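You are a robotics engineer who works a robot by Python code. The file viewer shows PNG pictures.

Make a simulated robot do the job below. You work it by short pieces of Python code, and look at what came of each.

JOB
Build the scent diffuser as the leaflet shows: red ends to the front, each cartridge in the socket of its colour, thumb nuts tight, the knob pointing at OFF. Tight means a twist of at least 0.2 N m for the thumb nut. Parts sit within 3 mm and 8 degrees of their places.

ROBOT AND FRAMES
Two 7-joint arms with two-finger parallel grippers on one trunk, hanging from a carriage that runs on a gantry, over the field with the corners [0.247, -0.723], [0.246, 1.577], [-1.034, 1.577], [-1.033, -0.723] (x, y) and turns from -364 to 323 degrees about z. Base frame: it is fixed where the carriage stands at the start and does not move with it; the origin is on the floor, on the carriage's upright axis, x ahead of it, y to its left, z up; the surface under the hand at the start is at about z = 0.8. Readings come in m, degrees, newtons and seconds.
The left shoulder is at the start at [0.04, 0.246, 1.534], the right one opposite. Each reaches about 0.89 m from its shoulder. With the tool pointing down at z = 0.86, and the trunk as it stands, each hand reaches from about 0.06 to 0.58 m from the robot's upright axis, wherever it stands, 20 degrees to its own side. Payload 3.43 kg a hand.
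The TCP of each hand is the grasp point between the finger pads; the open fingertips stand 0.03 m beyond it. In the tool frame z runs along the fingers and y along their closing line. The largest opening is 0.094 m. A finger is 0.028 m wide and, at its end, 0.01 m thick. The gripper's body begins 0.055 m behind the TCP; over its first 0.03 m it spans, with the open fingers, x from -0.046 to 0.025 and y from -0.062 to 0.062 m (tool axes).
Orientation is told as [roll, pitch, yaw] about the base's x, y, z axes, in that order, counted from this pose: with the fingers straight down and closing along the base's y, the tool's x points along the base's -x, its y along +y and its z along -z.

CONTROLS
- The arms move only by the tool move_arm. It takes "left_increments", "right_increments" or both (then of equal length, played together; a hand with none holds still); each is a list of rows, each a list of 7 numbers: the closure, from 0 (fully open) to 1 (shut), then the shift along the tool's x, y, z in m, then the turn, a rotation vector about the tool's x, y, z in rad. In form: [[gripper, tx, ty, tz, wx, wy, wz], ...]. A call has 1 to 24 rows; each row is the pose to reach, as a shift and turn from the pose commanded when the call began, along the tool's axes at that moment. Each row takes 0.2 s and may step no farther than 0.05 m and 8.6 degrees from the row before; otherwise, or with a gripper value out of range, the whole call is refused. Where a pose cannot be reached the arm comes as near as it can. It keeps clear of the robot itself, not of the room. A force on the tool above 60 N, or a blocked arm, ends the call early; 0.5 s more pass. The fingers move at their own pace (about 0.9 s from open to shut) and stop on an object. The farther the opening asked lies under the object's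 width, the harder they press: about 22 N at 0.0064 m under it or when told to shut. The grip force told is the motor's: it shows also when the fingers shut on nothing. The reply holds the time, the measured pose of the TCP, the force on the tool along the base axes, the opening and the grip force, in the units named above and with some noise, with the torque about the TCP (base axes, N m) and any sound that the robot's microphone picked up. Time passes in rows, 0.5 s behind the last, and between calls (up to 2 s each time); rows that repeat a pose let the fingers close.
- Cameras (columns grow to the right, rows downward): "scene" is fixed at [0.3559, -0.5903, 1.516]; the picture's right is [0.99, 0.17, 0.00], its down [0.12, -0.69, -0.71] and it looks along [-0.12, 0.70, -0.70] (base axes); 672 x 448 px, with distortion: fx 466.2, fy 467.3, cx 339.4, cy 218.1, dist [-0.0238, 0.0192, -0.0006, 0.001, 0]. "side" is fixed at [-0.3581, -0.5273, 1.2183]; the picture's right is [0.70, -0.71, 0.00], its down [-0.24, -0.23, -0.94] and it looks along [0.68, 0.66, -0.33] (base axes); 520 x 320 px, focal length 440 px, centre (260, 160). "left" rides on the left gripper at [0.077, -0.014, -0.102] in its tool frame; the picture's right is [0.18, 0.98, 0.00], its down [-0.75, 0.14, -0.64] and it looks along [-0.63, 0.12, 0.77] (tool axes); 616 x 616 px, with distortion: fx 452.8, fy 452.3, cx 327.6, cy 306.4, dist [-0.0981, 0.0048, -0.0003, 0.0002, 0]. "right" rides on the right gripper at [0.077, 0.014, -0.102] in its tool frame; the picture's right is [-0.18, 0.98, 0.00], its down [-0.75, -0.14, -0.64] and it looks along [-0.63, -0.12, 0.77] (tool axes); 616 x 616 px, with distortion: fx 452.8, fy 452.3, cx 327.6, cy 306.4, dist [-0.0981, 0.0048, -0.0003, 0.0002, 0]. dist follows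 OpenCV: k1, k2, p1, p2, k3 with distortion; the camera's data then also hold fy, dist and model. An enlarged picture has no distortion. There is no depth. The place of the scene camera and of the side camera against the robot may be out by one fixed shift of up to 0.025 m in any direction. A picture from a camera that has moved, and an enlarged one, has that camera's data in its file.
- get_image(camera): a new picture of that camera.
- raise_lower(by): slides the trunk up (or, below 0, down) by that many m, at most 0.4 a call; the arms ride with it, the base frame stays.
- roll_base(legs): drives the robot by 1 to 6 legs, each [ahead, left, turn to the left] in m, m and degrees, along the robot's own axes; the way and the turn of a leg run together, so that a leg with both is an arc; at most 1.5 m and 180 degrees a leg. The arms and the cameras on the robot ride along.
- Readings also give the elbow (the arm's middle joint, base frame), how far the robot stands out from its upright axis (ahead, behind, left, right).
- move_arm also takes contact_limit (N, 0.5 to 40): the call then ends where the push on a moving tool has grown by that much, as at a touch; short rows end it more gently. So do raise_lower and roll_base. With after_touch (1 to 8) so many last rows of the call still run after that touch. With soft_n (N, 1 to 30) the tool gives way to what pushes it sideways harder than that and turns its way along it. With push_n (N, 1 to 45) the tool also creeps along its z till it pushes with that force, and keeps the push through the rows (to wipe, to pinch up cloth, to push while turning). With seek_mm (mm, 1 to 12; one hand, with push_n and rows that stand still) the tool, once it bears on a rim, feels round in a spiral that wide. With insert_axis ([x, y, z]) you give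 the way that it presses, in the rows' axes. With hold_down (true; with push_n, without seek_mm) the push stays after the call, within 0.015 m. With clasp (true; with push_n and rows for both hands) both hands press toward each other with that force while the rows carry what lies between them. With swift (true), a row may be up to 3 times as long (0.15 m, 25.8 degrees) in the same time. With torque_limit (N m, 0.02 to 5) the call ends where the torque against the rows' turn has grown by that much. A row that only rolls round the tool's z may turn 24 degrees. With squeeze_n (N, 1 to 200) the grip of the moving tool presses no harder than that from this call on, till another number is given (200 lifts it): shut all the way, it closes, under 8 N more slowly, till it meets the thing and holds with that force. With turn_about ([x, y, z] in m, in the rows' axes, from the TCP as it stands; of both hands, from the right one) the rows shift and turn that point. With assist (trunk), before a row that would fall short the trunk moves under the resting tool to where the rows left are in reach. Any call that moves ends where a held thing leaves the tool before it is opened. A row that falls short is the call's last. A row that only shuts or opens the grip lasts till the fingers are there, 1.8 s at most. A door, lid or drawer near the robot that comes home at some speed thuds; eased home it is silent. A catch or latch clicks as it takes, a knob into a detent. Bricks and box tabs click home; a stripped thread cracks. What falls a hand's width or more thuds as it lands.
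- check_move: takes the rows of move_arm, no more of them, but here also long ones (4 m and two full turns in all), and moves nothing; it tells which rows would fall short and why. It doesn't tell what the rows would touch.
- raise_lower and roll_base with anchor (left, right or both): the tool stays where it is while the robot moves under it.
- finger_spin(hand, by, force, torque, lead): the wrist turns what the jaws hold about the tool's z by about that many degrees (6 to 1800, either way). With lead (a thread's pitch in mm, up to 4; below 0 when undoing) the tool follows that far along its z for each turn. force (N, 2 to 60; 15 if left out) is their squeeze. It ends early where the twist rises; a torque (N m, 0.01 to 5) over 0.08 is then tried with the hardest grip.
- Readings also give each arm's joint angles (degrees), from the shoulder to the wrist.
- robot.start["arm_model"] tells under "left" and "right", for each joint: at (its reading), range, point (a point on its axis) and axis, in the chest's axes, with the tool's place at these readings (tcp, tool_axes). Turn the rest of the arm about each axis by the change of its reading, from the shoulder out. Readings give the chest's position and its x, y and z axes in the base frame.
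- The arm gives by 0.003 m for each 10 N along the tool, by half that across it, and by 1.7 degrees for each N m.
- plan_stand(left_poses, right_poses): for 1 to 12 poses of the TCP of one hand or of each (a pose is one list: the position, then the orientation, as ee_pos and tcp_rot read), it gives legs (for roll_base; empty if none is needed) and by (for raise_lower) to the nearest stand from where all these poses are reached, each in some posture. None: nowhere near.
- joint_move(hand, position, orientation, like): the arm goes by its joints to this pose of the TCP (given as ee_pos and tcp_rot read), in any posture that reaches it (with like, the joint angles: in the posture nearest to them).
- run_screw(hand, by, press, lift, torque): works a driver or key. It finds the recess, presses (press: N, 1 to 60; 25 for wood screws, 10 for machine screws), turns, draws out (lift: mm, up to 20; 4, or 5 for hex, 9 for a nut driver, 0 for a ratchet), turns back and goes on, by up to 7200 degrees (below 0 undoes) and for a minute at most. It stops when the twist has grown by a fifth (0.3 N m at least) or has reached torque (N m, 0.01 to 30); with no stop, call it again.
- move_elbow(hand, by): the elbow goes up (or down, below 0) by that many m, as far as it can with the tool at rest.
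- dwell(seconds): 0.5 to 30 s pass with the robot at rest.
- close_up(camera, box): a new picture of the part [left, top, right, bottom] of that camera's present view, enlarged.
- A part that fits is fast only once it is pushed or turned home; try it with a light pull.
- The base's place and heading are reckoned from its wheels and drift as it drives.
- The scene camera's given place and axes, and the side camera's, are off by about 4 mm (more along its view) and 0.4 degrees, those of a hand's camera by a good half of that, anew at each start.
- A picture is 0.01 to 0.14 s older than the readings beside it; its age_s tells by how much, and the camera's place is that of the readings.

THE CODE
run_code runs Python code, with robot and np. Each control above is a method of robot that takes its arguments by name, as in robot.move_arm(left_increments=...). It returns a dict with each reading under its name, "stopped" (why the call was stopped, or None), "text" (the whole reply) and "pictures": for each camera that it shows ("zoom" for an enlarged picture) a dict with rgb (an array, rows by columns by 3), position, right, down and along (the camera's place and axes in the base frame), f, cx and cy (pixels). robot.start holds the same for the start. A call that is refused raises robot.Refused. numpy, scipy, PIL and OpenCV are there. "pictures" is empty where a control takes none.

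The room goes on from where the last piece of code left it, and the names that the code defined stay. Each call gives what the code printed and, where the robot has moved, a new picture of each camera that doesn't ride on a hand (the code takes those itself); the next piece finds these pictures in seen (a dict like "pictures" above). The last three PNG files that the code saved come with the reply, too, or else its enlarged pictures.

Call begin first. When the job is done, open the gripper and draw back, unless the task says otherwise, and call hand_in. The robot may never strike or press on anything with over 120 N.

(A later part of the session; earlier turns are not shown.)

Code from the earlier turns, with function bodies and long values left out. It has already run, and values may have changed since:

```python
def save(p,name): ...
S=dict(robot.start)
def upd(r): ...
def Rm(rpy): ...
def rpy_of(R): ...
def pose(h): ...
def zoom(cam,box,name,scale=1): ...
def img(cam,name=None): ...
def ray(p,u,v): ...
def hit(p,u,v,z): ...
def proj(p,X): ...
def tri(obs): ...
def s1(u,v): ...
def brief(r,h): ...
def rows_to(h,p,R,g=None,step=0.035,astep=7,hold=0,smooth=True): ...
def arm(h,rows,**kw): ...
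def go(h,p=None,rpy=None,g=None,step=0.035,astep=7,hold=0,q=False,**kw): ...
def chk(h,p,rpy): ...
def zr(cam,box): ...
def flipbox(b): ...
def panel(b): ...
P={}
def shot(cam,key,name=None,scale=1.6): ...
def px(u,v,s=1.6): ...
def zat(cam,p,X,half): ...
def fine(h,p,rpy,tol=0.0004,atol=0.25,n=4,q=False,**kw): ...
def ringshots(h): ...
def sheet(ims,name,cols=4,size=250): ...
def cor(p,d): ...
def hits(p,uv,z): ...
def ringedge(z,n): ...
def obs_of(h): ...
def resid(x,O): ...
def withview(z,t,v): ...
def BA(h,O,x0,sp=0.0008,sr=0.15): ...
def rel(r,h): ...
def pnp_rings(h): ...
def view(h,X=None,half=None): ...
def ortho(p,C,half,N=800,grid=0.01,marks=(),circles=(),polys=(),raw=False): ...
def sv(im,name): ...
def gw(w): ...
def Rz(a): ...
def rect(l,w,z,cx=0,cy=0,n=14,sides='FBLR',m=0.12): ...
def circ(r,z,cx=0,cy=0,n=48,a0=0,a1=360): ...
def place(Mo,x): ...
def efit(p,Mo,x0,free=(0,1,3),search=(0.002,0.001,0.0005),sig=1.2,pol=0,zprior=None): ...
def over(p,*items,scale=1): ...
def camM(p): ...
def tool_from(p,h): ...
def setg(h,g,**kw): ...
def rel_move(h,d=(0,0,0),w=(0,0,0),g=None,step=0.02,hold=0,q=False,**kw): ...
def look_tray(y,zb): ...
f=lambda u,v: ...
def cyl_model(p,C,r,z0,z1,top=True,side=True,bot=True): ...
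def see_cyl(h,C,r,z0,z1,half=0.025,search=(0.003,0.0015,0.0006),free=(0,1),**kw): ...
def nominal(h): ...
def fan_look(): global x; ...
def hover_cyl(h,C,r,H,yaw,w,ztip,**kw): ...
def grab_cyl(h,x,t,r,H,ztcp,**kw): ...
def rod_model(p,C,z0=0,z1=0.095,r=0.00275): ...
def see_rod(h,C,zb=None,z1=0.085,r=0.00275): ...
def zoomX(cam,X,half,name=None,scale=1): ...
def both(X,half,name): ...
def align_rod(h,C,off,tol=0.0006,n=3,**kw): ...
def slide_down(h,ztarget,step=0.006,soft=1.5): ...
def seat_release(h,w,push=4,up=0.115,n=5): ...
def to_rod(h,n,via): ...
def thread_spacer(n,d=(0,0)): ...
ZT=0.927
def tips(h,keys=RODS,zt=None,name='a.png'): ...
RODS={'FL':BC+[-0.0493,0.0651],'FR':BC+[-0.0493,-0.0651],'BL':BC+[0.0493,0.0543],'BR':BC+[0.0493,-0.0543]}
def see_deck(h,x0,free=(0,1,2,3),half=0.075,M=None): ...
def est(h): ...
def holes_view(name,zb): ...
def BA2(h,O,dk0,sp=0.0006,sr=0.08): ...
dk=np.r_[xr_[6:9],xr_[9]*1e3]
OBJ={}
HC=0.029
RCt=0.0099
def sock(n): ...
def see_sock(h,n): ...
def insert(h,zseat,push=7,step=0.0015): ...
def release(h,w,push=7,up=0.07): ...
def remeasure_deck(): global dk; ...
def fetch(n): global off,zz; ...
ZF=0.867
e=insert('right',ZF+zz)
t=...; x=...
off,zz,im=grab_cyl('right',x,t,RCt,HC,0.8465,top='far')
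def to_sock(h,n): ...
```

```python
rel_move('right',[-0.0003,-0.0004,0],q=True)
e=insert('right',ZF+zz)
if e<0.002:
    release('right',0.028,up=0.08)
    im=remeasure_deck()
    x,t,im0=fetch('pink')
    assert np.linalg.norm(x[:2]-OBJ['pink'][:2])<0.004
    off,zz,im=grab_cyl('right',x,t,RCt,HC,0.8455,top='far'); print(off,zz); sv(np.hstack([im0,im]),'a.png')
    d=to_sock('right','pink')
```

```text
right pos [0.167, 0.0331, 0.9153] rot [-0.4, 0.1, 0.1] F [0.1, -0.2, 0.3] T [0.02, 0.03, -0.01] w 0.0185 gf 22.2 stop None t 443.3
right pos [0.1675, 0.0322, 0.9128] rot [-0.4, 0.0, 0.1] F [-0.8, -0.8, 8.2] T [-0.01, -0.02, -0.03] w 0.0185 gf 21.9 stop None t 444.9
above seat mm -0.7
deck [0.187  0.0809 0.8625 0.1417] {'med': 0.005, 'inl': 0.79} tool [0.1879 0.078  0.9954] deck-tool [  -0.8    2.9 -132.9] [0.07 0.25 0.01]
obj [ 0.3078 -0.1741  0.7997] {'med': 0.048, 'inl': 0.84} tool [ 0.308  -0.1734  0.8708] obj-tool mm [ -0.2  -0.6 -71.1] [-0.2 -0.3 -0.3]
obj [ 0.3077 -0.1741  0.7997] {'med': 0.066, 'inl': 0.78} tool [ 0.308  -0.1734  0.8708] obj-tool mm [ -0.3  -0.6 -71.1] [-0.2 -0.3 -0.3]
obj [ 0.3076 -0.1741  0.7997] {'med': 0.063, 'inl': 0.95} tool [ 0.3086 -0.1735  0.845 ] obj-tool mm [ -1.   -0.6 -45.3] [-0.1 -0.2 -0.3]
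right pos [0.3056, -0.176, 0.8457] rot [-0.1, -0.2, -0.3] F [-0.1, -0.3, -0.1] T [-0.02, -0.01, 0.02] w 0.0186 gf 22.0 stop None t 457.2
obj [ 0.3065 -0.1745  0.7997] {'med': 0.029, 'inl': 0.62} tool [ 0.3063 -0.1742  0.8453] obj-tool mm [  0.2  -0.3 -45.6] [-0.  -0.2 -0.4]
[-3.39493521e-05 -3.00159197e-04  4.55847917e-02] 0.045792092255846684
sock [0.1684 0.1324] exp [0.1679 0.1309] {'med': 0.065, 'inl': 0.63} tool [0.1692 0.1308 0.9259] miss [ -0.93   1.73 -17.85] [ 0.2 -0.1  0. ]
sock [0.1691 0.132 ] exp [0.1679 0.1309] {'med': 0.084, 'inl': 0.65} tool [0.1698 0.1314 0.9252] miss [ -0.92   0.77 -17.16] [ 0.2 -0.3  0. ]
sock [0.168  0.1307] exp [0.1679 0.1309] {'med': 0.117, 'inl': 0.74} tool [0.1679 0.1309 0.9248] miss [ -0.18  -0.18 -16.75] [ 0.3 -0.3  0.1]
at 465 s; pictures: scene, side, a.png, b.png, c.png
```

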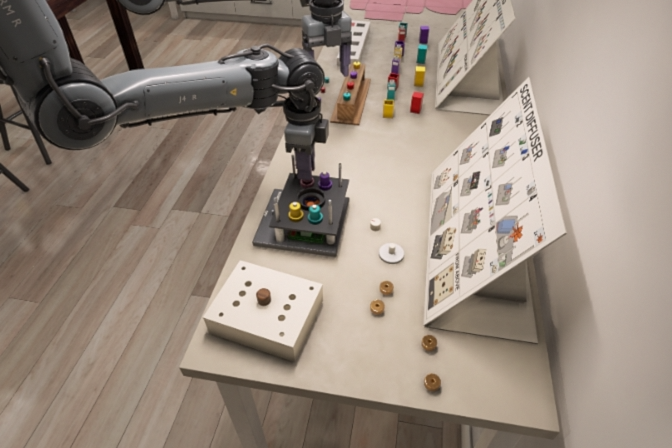

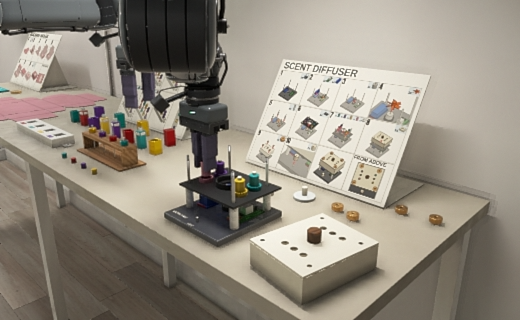

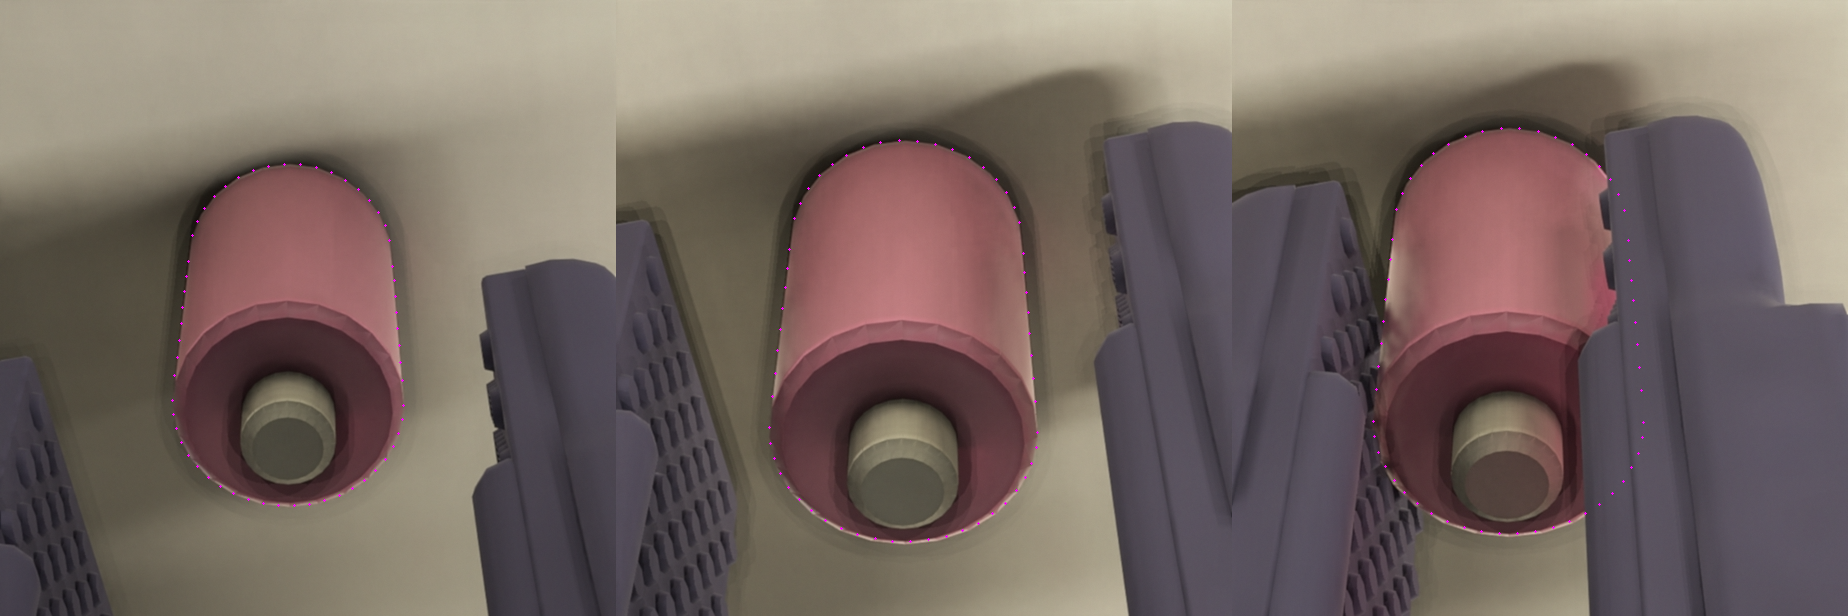

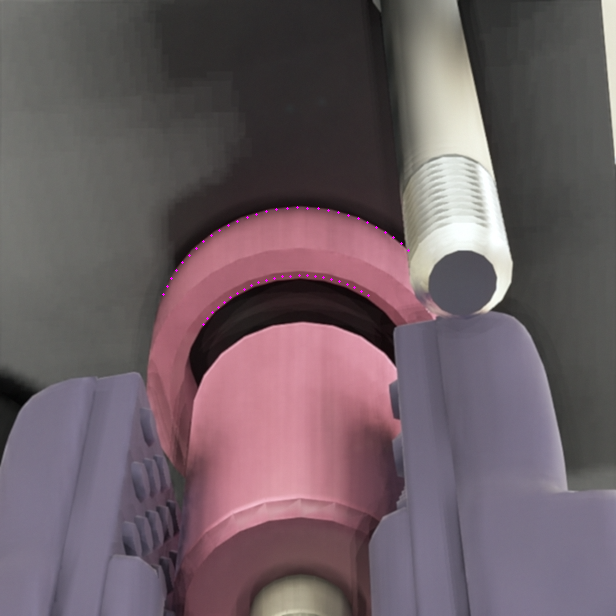

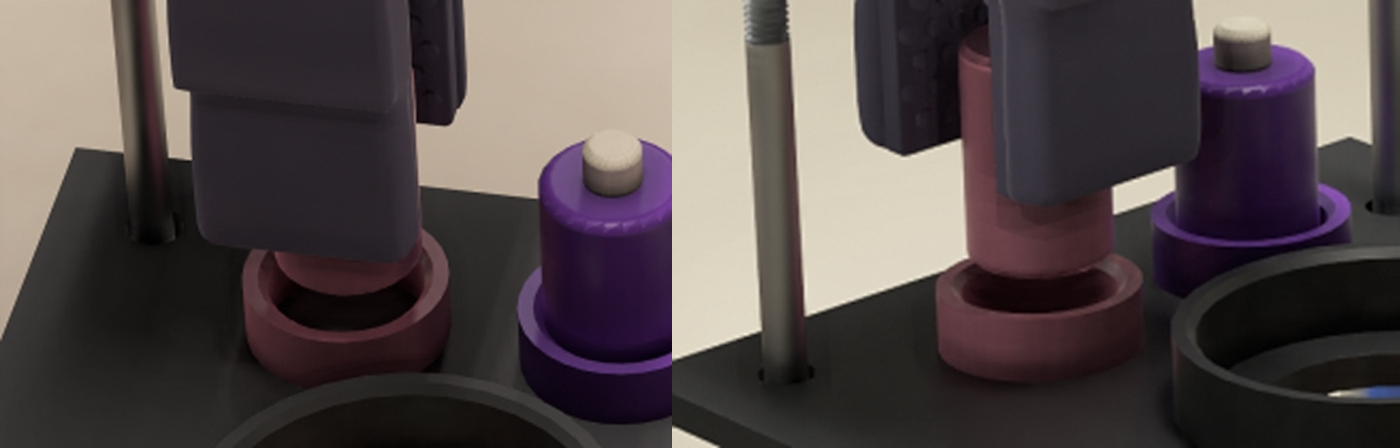

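```python
rel_move('right',[-0.0003,-0.0001,0],q=True)
e=insert('right',ZF+zz)
if e<0.002:
    release('right',0.028,up=0.08)
    im=remeasure_deck(); sv(im,'c.png')
    p=view('right',[*dk[:2],0.875],0.04); sv(np.hstack([ortho(p,[*dk[:2],0.867],0.035,N=700,grid=0.005),ortho(p,[*dk[:2],0.879],0.035,N=700,grid=0.005)]),'b.png')
    C=OBJ['disc']
    go('right',[C[0],C[1],0.985],[0,0,0],g=gw(0.028),q=True)
    go('right',[C[0],C[1],0.90],[0,0,0],q=True)
    go('right',[C[0],C[1],0.868],[0,0,0],step=0.015)
    p=view('right',[C[0],C[1],0.81],0.032); print(tool_from(p,'right')[0]); P['disc1']=p
    sv(np.hstack([ortho(p,[C[0],C[1],z_],0.028,N=616,grid=0.005) for z_ in(0.7997,0.805,0.823)]),'a.png')
```

```text
right pos [0.1682, 0.1321, 0.9192] rot [0.2, -0.2, 0.0] F [-1.1, 0.0, 0.3] T [0.01, 0.04, 0.04] w 0.0186 gf 21.5 stop stopped in row 6 (right hand): the force on the tool changed by as much as was asked; the commanded pose now lies on the row's line, as far along as the tool got t 467.6
    stopped in row 6 (right hand) the force on the tool changed by as much as was asked; the commanded pose now lies on the row's line, as far along as the tool got
right pos [0.167, 0.133, 0.9118] rot [0.1, -0.2, 0.0] F [-1.6, -2.0, 9.1] T [-0.13, 0.02, -0.03] w 0.0186 gf 21.6 stop None t 469.2
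above seat mm -0.4
deck [ 0.1885  0.0828  0.8625 -0.0979] {'med': 0.065, 'inl': 0.7} tool [0.192  0.0803 0.9968] deck-tool [  -3.5    2.5 -134.3] [-0.08  0.18 -0.06]
right pos [0.3571, 0.0281, 0.8681] rot [-0.1, -0.1, 0.0] F [-0.4, 0.2, 0.2] T [0.05, -0.01, 0.01] w 0.0275 gf 0.1 stop None t 477.5
[0.3598955  0.02938359 0.86809866]
at 477 s; pictures: scene, side, c.png, b.png, a.png
```

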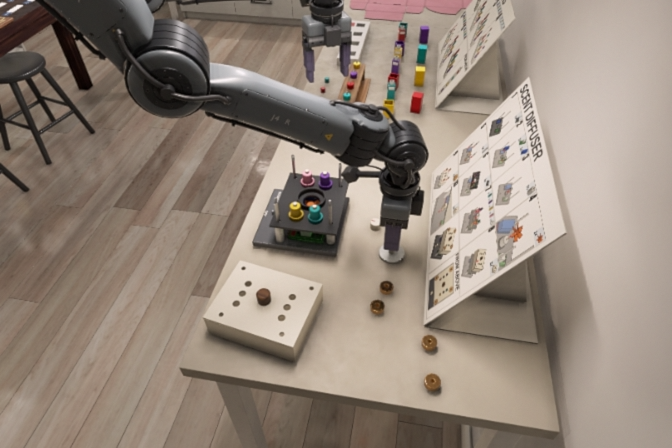

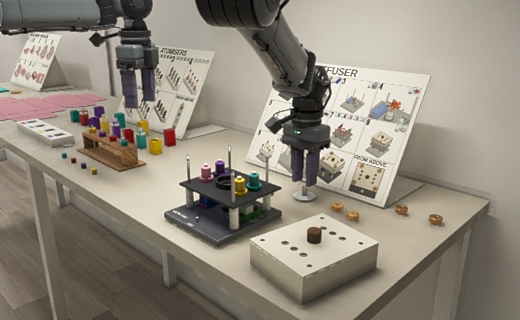

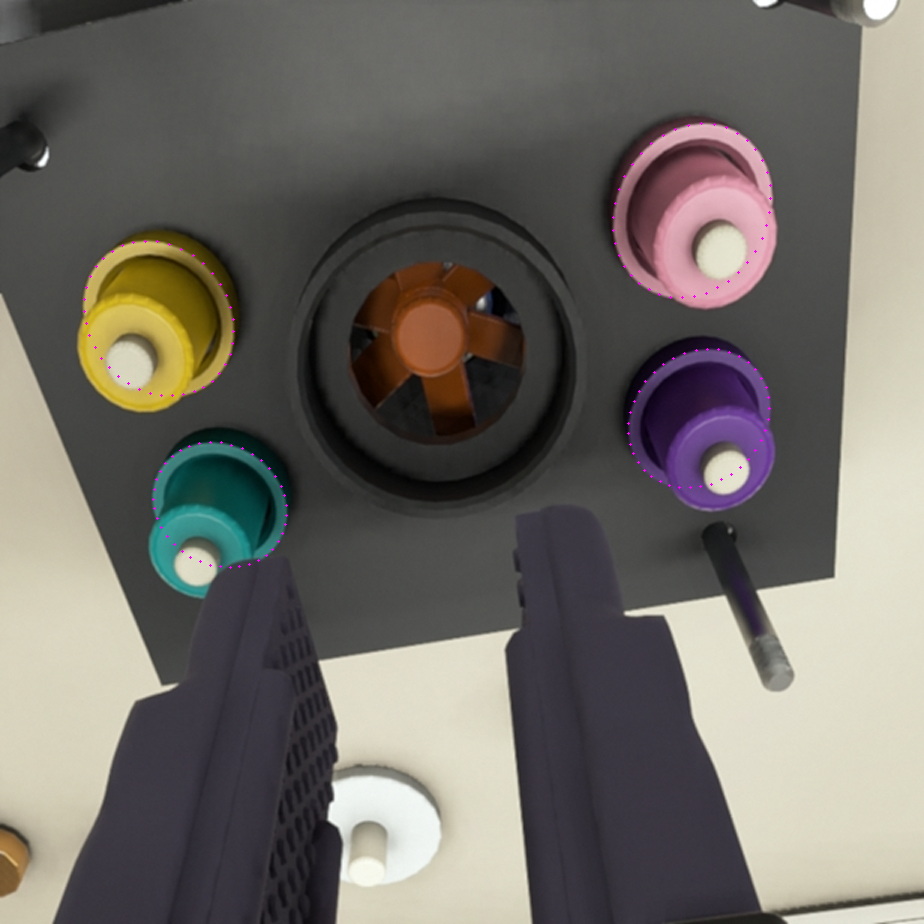

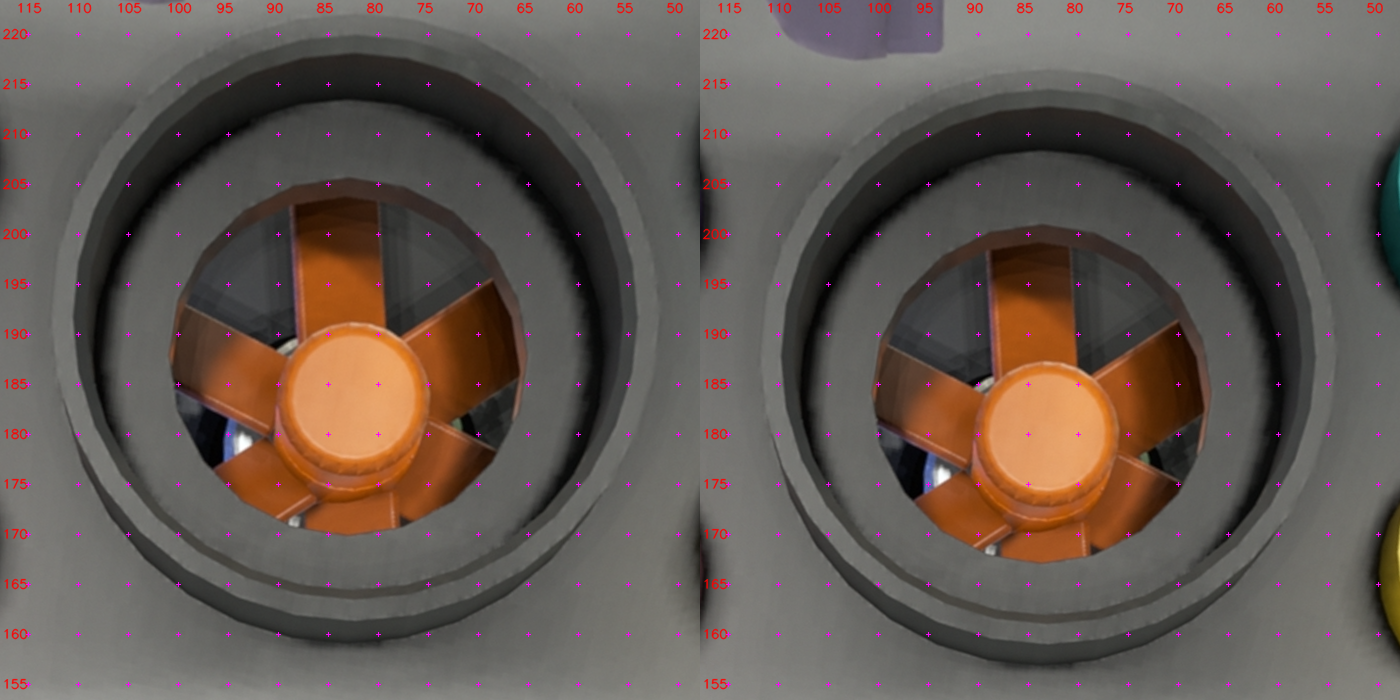

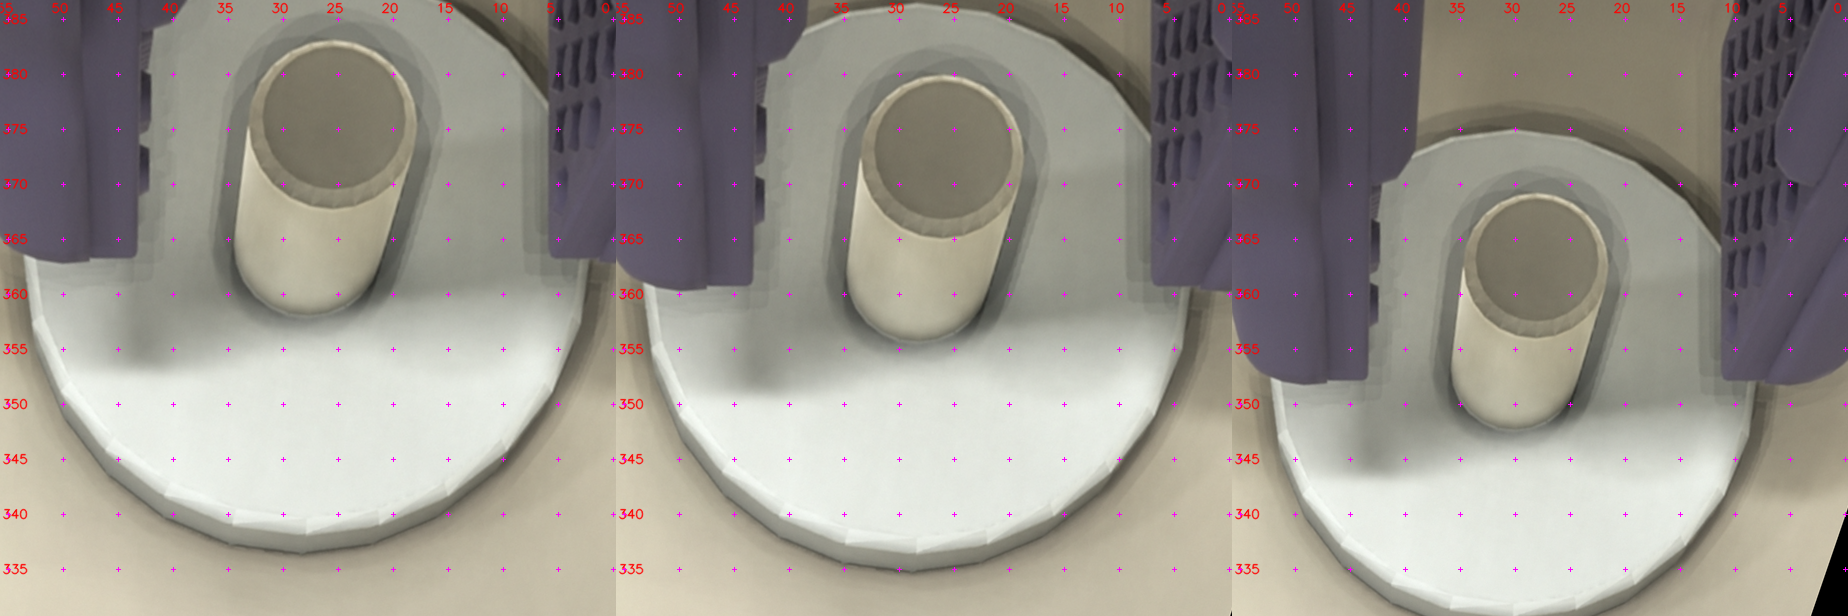

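```python
Mdisc=np.vstack([circ(0.0246,0.0005,n=30,a0=130,a1=230),circ(0.0065,0.0245,n=24,a0=-80,a1=80)])
def see_disc(h,x0):
    p=view(h,np.array(x0[:3])+[0,0,0.01],0.03); x,i=efit(p,Mdisc,[*x0[:3],0],free=(0,1),search=(0.002,0.001,0.0005)); t,R=tool_from(p,h)
    print('disc',np.round(x[:2],4),i,'tool',np.round(t,4),np.round((x[:3]-t)*1e3,1)); return x[:3],t,R,over(p,(Mdisc,x))
x,t,R,im=see_disc('right',[0.3613,0.0283,0.7997]); d=x-t
rel_move('right',[d[0],d[1],-0.008],q=True)
rel_move('right',[0,0,0.8437-S['right_ee_pos'][2]],step=0.004,contact_limit=3,q=True)
x,t,R,im=see_disc('right',x); d=x-t
if np.linalg.norm(d[:2])>0.0009: rel_move('right',[d[0]*.8,d[1]*.8,0],q=True)
r=setg('right',1.0); brief(r,'right')
x,t,R,im2=see_disc('right',x); off=R.T@(x-t); zz=(t[2]+S['right_ee_pos'][2])/2-0.7997; print(off,zz)
sv(np.hstack([im,im2]),'a.png')
rel_move('right',[0,0,0.02],step=0.01,q=True)
go('right',[0.35,0.03,0.992],[0,0,0],q=True)
C=dk[:2]-(Rm([0,0,0])@off)[:2]
go('right',[*C,0.992],[0,0,0],q=True)
go('right',[*C,0.955],[0,0,0],step=0.015,q=True)
rel_move('right',np.array([*C,0.879+zz+0.004])-S['right_ee_pos'],step=0.005,contact_limit=3)
def see_mid():
    x,t,R,im,p=see_deck('right',dk,free=(0,1,3),half=0.07); d=x[:3]-(t+R@off); d[2]=0; print('miss',np.round(d*1e3,2)); return d,im
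d,im=see_mid(); sv(im,'b.png'); both([*dk[:2],0.885],0.04,'c.png')
```

```text
disc [0.3626 0.0281] {'med': 0.134, 'inl': 0.61} tool [0.3599 0.0294 0.8681] [  2.7  -1.3 -68.4]
disc [0.3608 0.0262] {'med': 0.13, 'inl': 0.61} tool [0.3613 0.0269 0.8444] [ -0.5  -0.7 -44.7]
right pos [0.3599, 0.0263, 0.8425] rot [-0.1, -0.1, 0.0] F [-0.3, -0.3, -0.8] T [-0.02, 0.01, 0.01] w 0.0116 gf 22.1 stop None t 480.5
disc [0.361  0.0255] {'med': 0.083, 'inl': 0.52} tool [0.3612 0.0264 0.8444] [ -0.1  -0.9 -44.7]
[ 0.00026871 -0.00094073  0.04468972] 0.04374562035188989
right pos [0.1879, 0.083, 0.9252] rot [-0.1, -0.5, -0.1] F [0.3, 0.0, 0.1] T [0.0, -0.02, -0.01] w 0.0116 gf 22.1 stop None t 486.8
deck [ 0.1874  0.0825  0.8625 -0.0269] {'med': 0.065, 'inl': 0.63} tool [0.1887 0.0839 0.9257] deck-tool [ -1.3  -1.4 -63.2] [-0.08 -0.29 -0.05]
miss [-1.25 -0.4   0.  ]
at 487 s; pictures: scene, side, a.png, b.png, c.png
```

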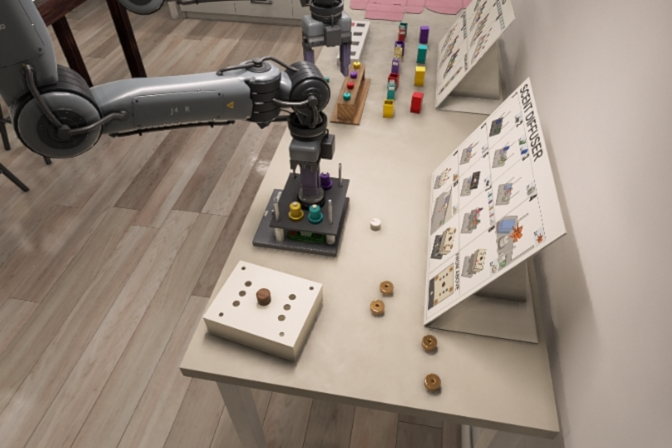

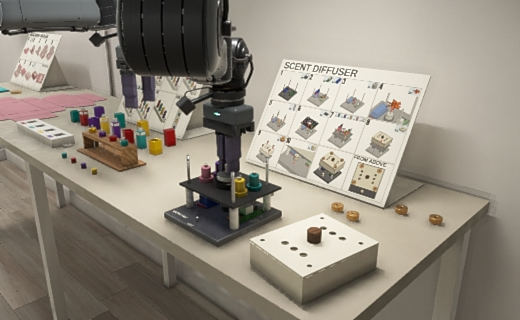

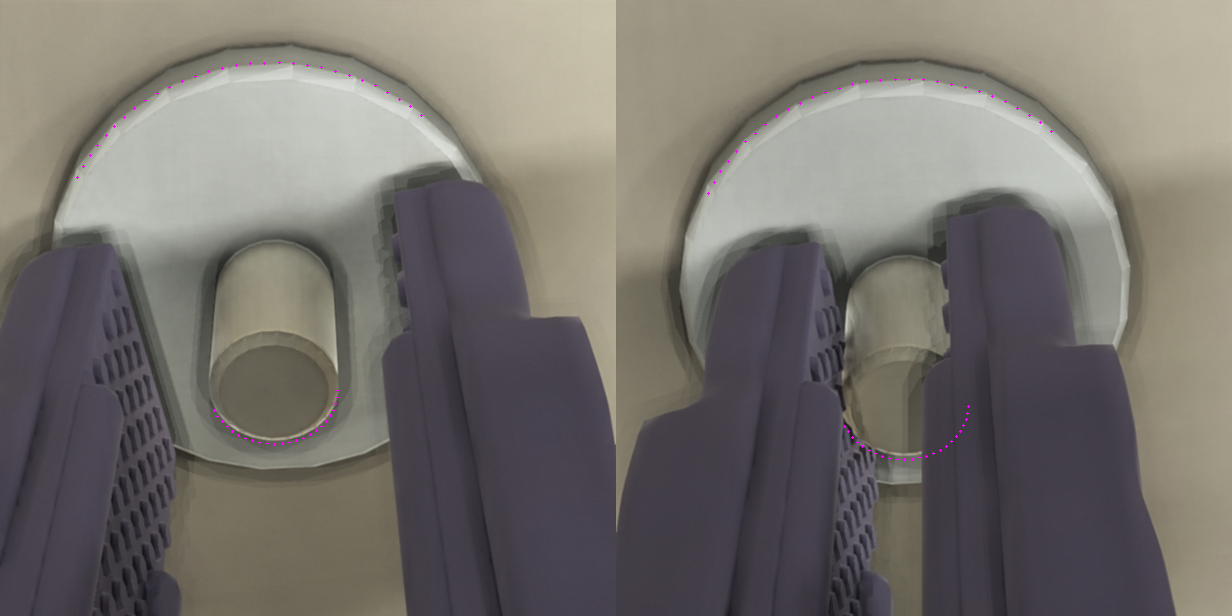

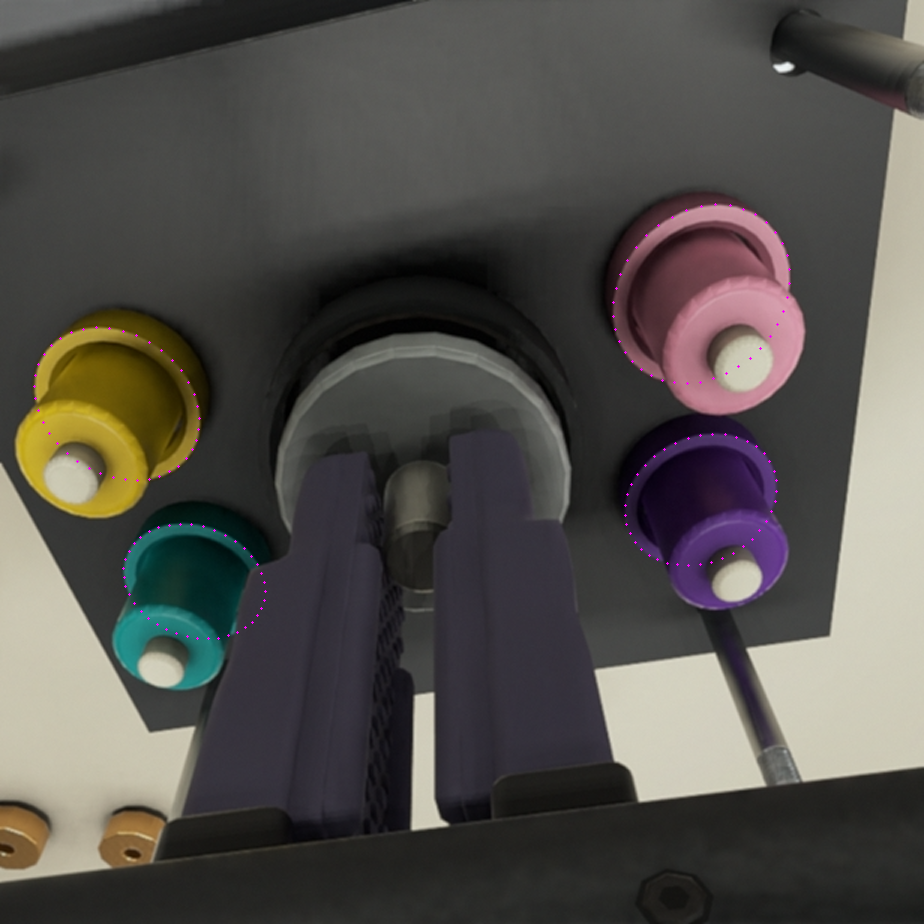

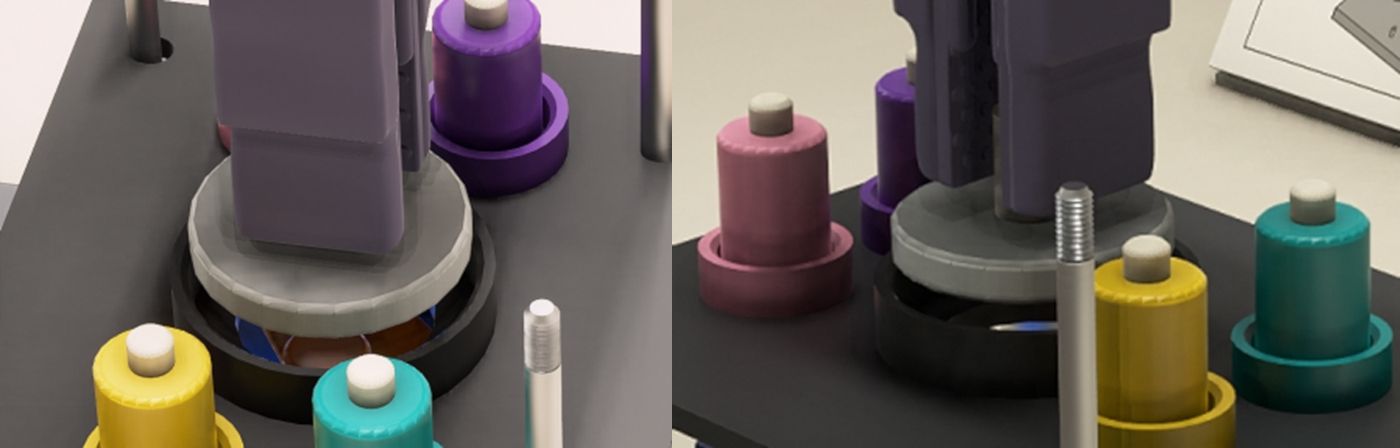

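```python
rel_move('right',[0.0002,-0.0012,0],q=True)
e=insert('right',ZF+zz)
both([*dk[:2],0.885],0.04,'a.png')
```

```text
right pos [0.1905, 0.0811, 0.912] rot [-0.2, -0.1, 0.0] F [-2.3, -0.3, 0.1] T [0.03, 0.08, -0.02] w 0.0116 gf 22.2 stop None t 489.7
right pos [0.1893, 0.0816, 0.9107] rot [-0.1, -0.2, 0.0] F [-1.0, -1.1, 8.0] T [-0.03, 0.09, 0.03] w 0.0116 gf 21.6 stop None t 491.3
above seat mm -0.8
at 491 s; pictures: scene, side, a.png
```

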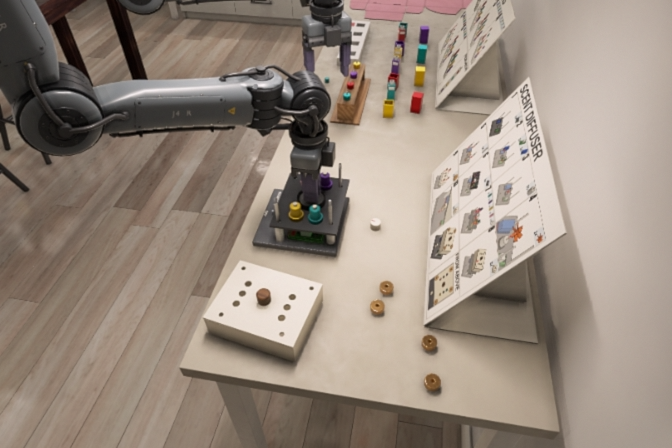

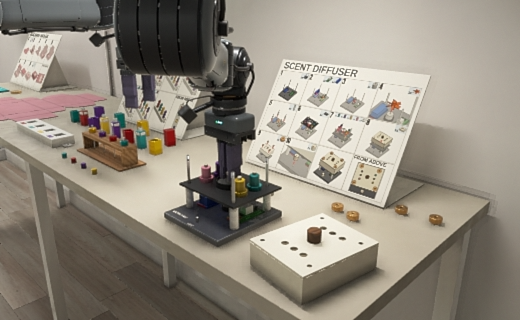

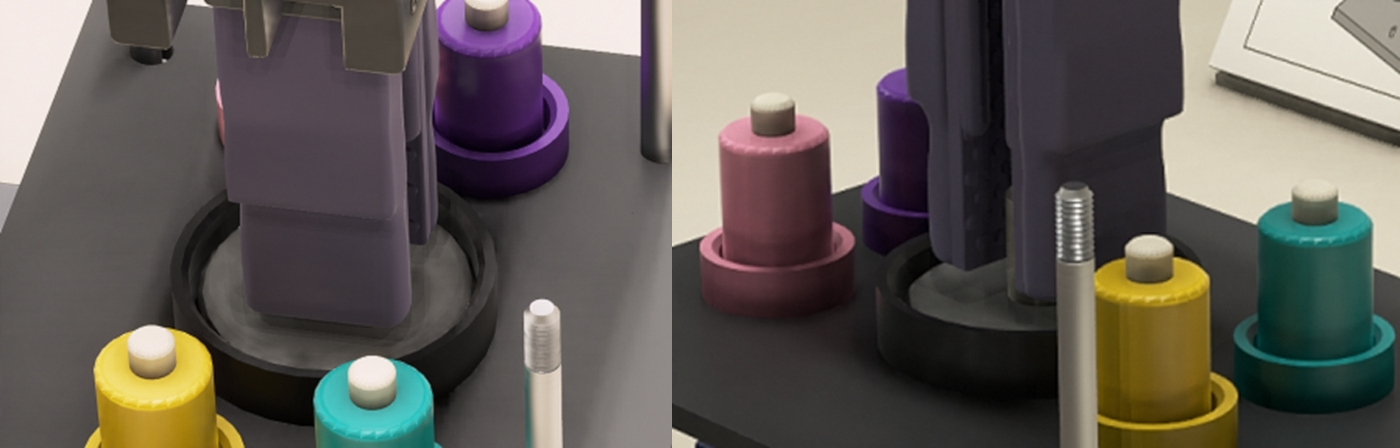

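```python
rel_move('right',[0,0,0.0025],q=True)
rel_move('right',[-0.0015,0,0],hold=1)
release('right',0.019,push=0,up=0.085)
im=remeasure_deck(); sv(im,'c.png')
TIP=[]
go('right',[0.186,0.05,1.05],[0,0,0],g=gw(0.094),q=True)
o,ims=tips('right'); allims=list(ims)
go('right',[0.15,-0.15,1.02],[0,0,0]); P['cv1']=view('right',[0.14,-0.15,0.85],0.1)
go('right',[0.15,-0.15,1.02],[0,0,70]); P['cv2']=view('right',[0.14,-0.15,0.85],0.1)
sheet(allims,'b.png',cols=4,size=300)
sv(np.hstack([ortho(P[k],[0.145,-0.155,0.848],0.11,N=880) for k in('cv1','cv2')]),'a.png')
```

```text
right pos [0.1867, 0.0816, 0.9106] rot [0.0, -0.3, -0.1] F [1.4, -0.4, 1.8] T [0.04, 0.02, -0.04] w 0.0116 gf 21.8 stop None t 492.3
deck [0.1875 0.0839 0.8625 0.0213] {'med': 0.058, 'inl': 0.74} tool [0.1909 0.083  0.9948] deck-tool [  -3.4    0.9 -132.3] [-0.1   0.11 -0.06]
FR [136.44  15.61] {'med': 0.152, 'inl': 0.5}
BL [235.7  134.94] {'med': 0.09, 'inl': 0.67}
BR [235.29  26.35] {'med': 0.123, 'inl': 0.5}
right pos [0.1504, -0.1492, 1.0193] rot [0.1, 0.1, 0.0] F [-0.3, 0.6, 0.1] T [-0.04, -0.01, -0.02] w 0.0941 gf 0.2 stop None t 499.0
right pos [0.1507, -0.1504, 1.019] rot [-0.3, 0.4, 70.2] F [0.2, -0.2, -0.4] T [0.01, 0.02, 0.03] w 0.0941 gf 0.1 stop None t 501.7
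at 502 s; pictures: scene, side, c.png, b.png, a.png
```

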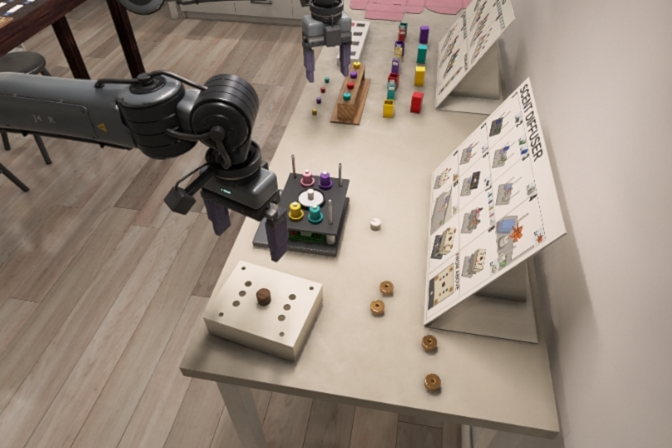

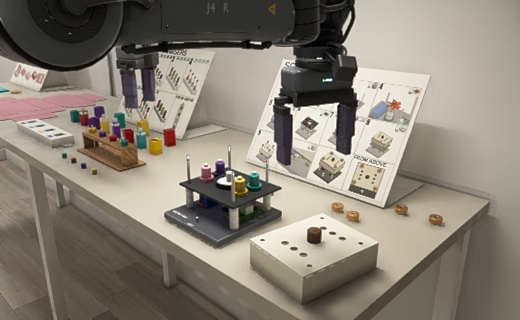

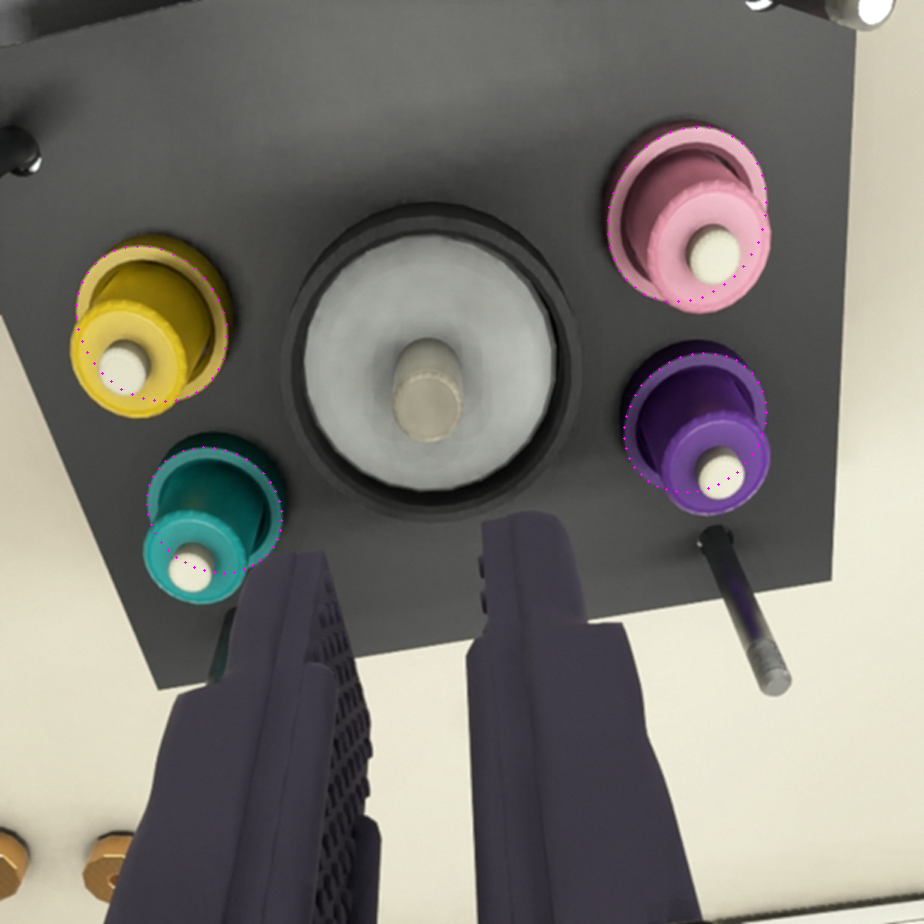

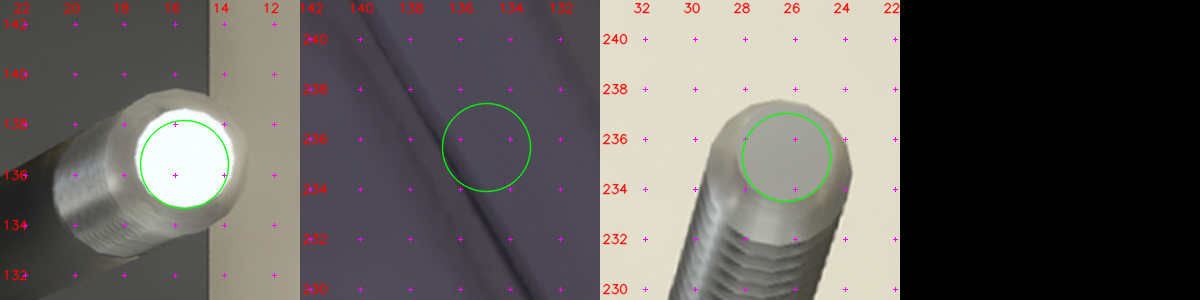

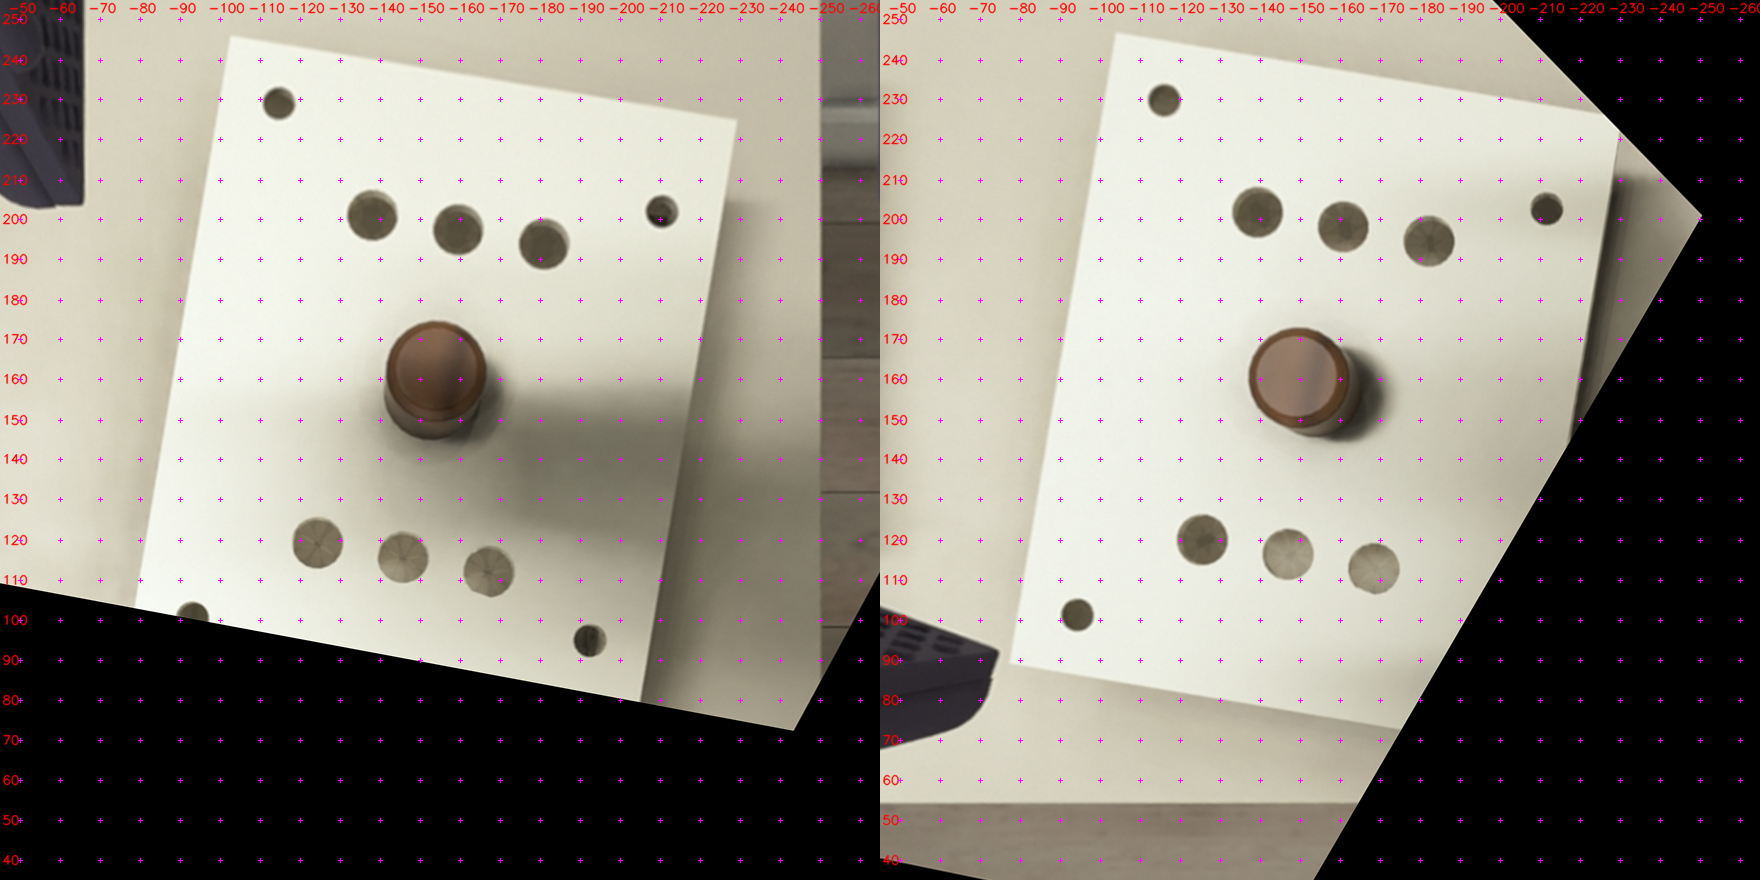

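```python
def tips2(h,zt=None):
    zt=ZT if zt is None else zt; out={}; ims=[]; p0=img(h)
    for n in RODS:
        X=np.r_[RODS[n],zt]; u,v=proj(p0,X)[0]
        if not(10<u<606 and 10<v<330): continue
        p=view(h,X,0.012); best=None
        for dx in(-0.0012,0,0.0012):
            for dy in(-0.0012,0,0.0012):
                x,i=efit(p,circ(0.00195,0,n=30),[X[0]+dx,X[1]+dy,zt,0],free=(0,1),search=(0.0007,0.0003))
                sc_=i['inl']-i['med']*3
                if best is None or sc_>best[0]: best=(sc_,x,i)
        x,i=best[1:]; out[n]=x[:2]; print('  ',n,np.round((x[:2]-RODS[n])*1e3,2),i)
        ims.append(ortho(p,X,0.006,N=200,grid=0.002,circles=[(*x[:2],0.00195)]))
    return out,ims
allims=[]; TIP=[]
for q_ in([0.186,0.04,1.05],[0.18,0.055,1.055],[0.19,0.03,1.04],[0.186,0.05,1.05]):
    go('right',q_,[0,0,90],q=True); o,ims=tips2('right'); TIP.append(o); allims+=ims
    p=view('right'); print('ee-cam',np.round((np.array(S['right_ee_pos'])-tool_from(p,'right')[0])*1e3,1))
sheet(allims,'b.png',cols=4,size=200)
HOL=[(-0.0494,0.0651),(-0.0494,-0.0651),(0.0494,0.0543),(0.0494,-0.0543)]
Mcov=np.vstack([circ(0.004,0.048,cx=a,cy=b,n=20) for a,b in HOL]+[circ(0.00625,0.048,cx=a*0.0218,cy=b*0.0413,n=20) for a in(-1,0,1) for b in(1,-1)])
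for k in('cv1','cv2'):
    x,i=efit(P[k],Mcov,[0.157,-0.153,0.7997,-99.5],free=(0,1,2,3),pol=-1); print(x,i)
sv(over(P['cv2'],(Mcov,x),scale=1.5),'a.png')
```

```text
FL [ 1.43 -1.99] {'med': 0.014, 'inl': 0.97}
   FR [1.2  0.91] {'med': 0.062, 'inl': 0.77}
   BL [1.18 0.04] {'med': 0.069, 'inl': 0.8}
   BR [-0.81 -0.14] {'med': 0.102, 'inl': 0.83}
ee-cam [-1.3  0.9  0.5]
   FL [ 0.86 -1.41] {'med': 0.015, 'inl': 0.97}
   FR [-1.44  0.21] {'med': 0.083, 'inl': 0.67}
   BL [ 1.5  -1.63] {'med': 0.016, 'inl': 1.0}
   BR [0.83 0.36] {'med': 0.067, 'inl': 0.73}
ee-cam [-1.  -0.3 -1. ]
   FL [-0.11  0.23] {'med': 0.079, 'inl': 0.87}
   FR [-1.2  -1.28] {'med': 0.08, 'inl': 0.87}
   BL [-1.26  1.08] {'med': 0.081, 'inl': 0.87}
   BR [ 0.35 -1.1 ] {'med': 0.06, 'inl': 0.77}
ee-cam [-0.4  0.2  2.2]
   FL [ 0.5  -1.88] {'med': 0.012, 'inl': 0.97}
   FR [1.3  1.42] {'med': 0.07, 'inl': 0.8}
   BL [ 0.65 -1.81] {'med': 0.012, 'inl': 0.97}
   BR [1.34 1.45] {'med': 0.09, 'inl': 0.77}
ee-cam [-1.3 -0.2 -0.1]
[  0.15635503  -0.1526399    0.80068061 -99.50396342] {'med': 0.1, 'inl': 0.85}
[  0.15721027  -0.154085     0.80061929 -99.53403227] {'med': 0.084, 'inl': 0.85}
at 505 s; pictures: scene, side, b.png, a.png
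```

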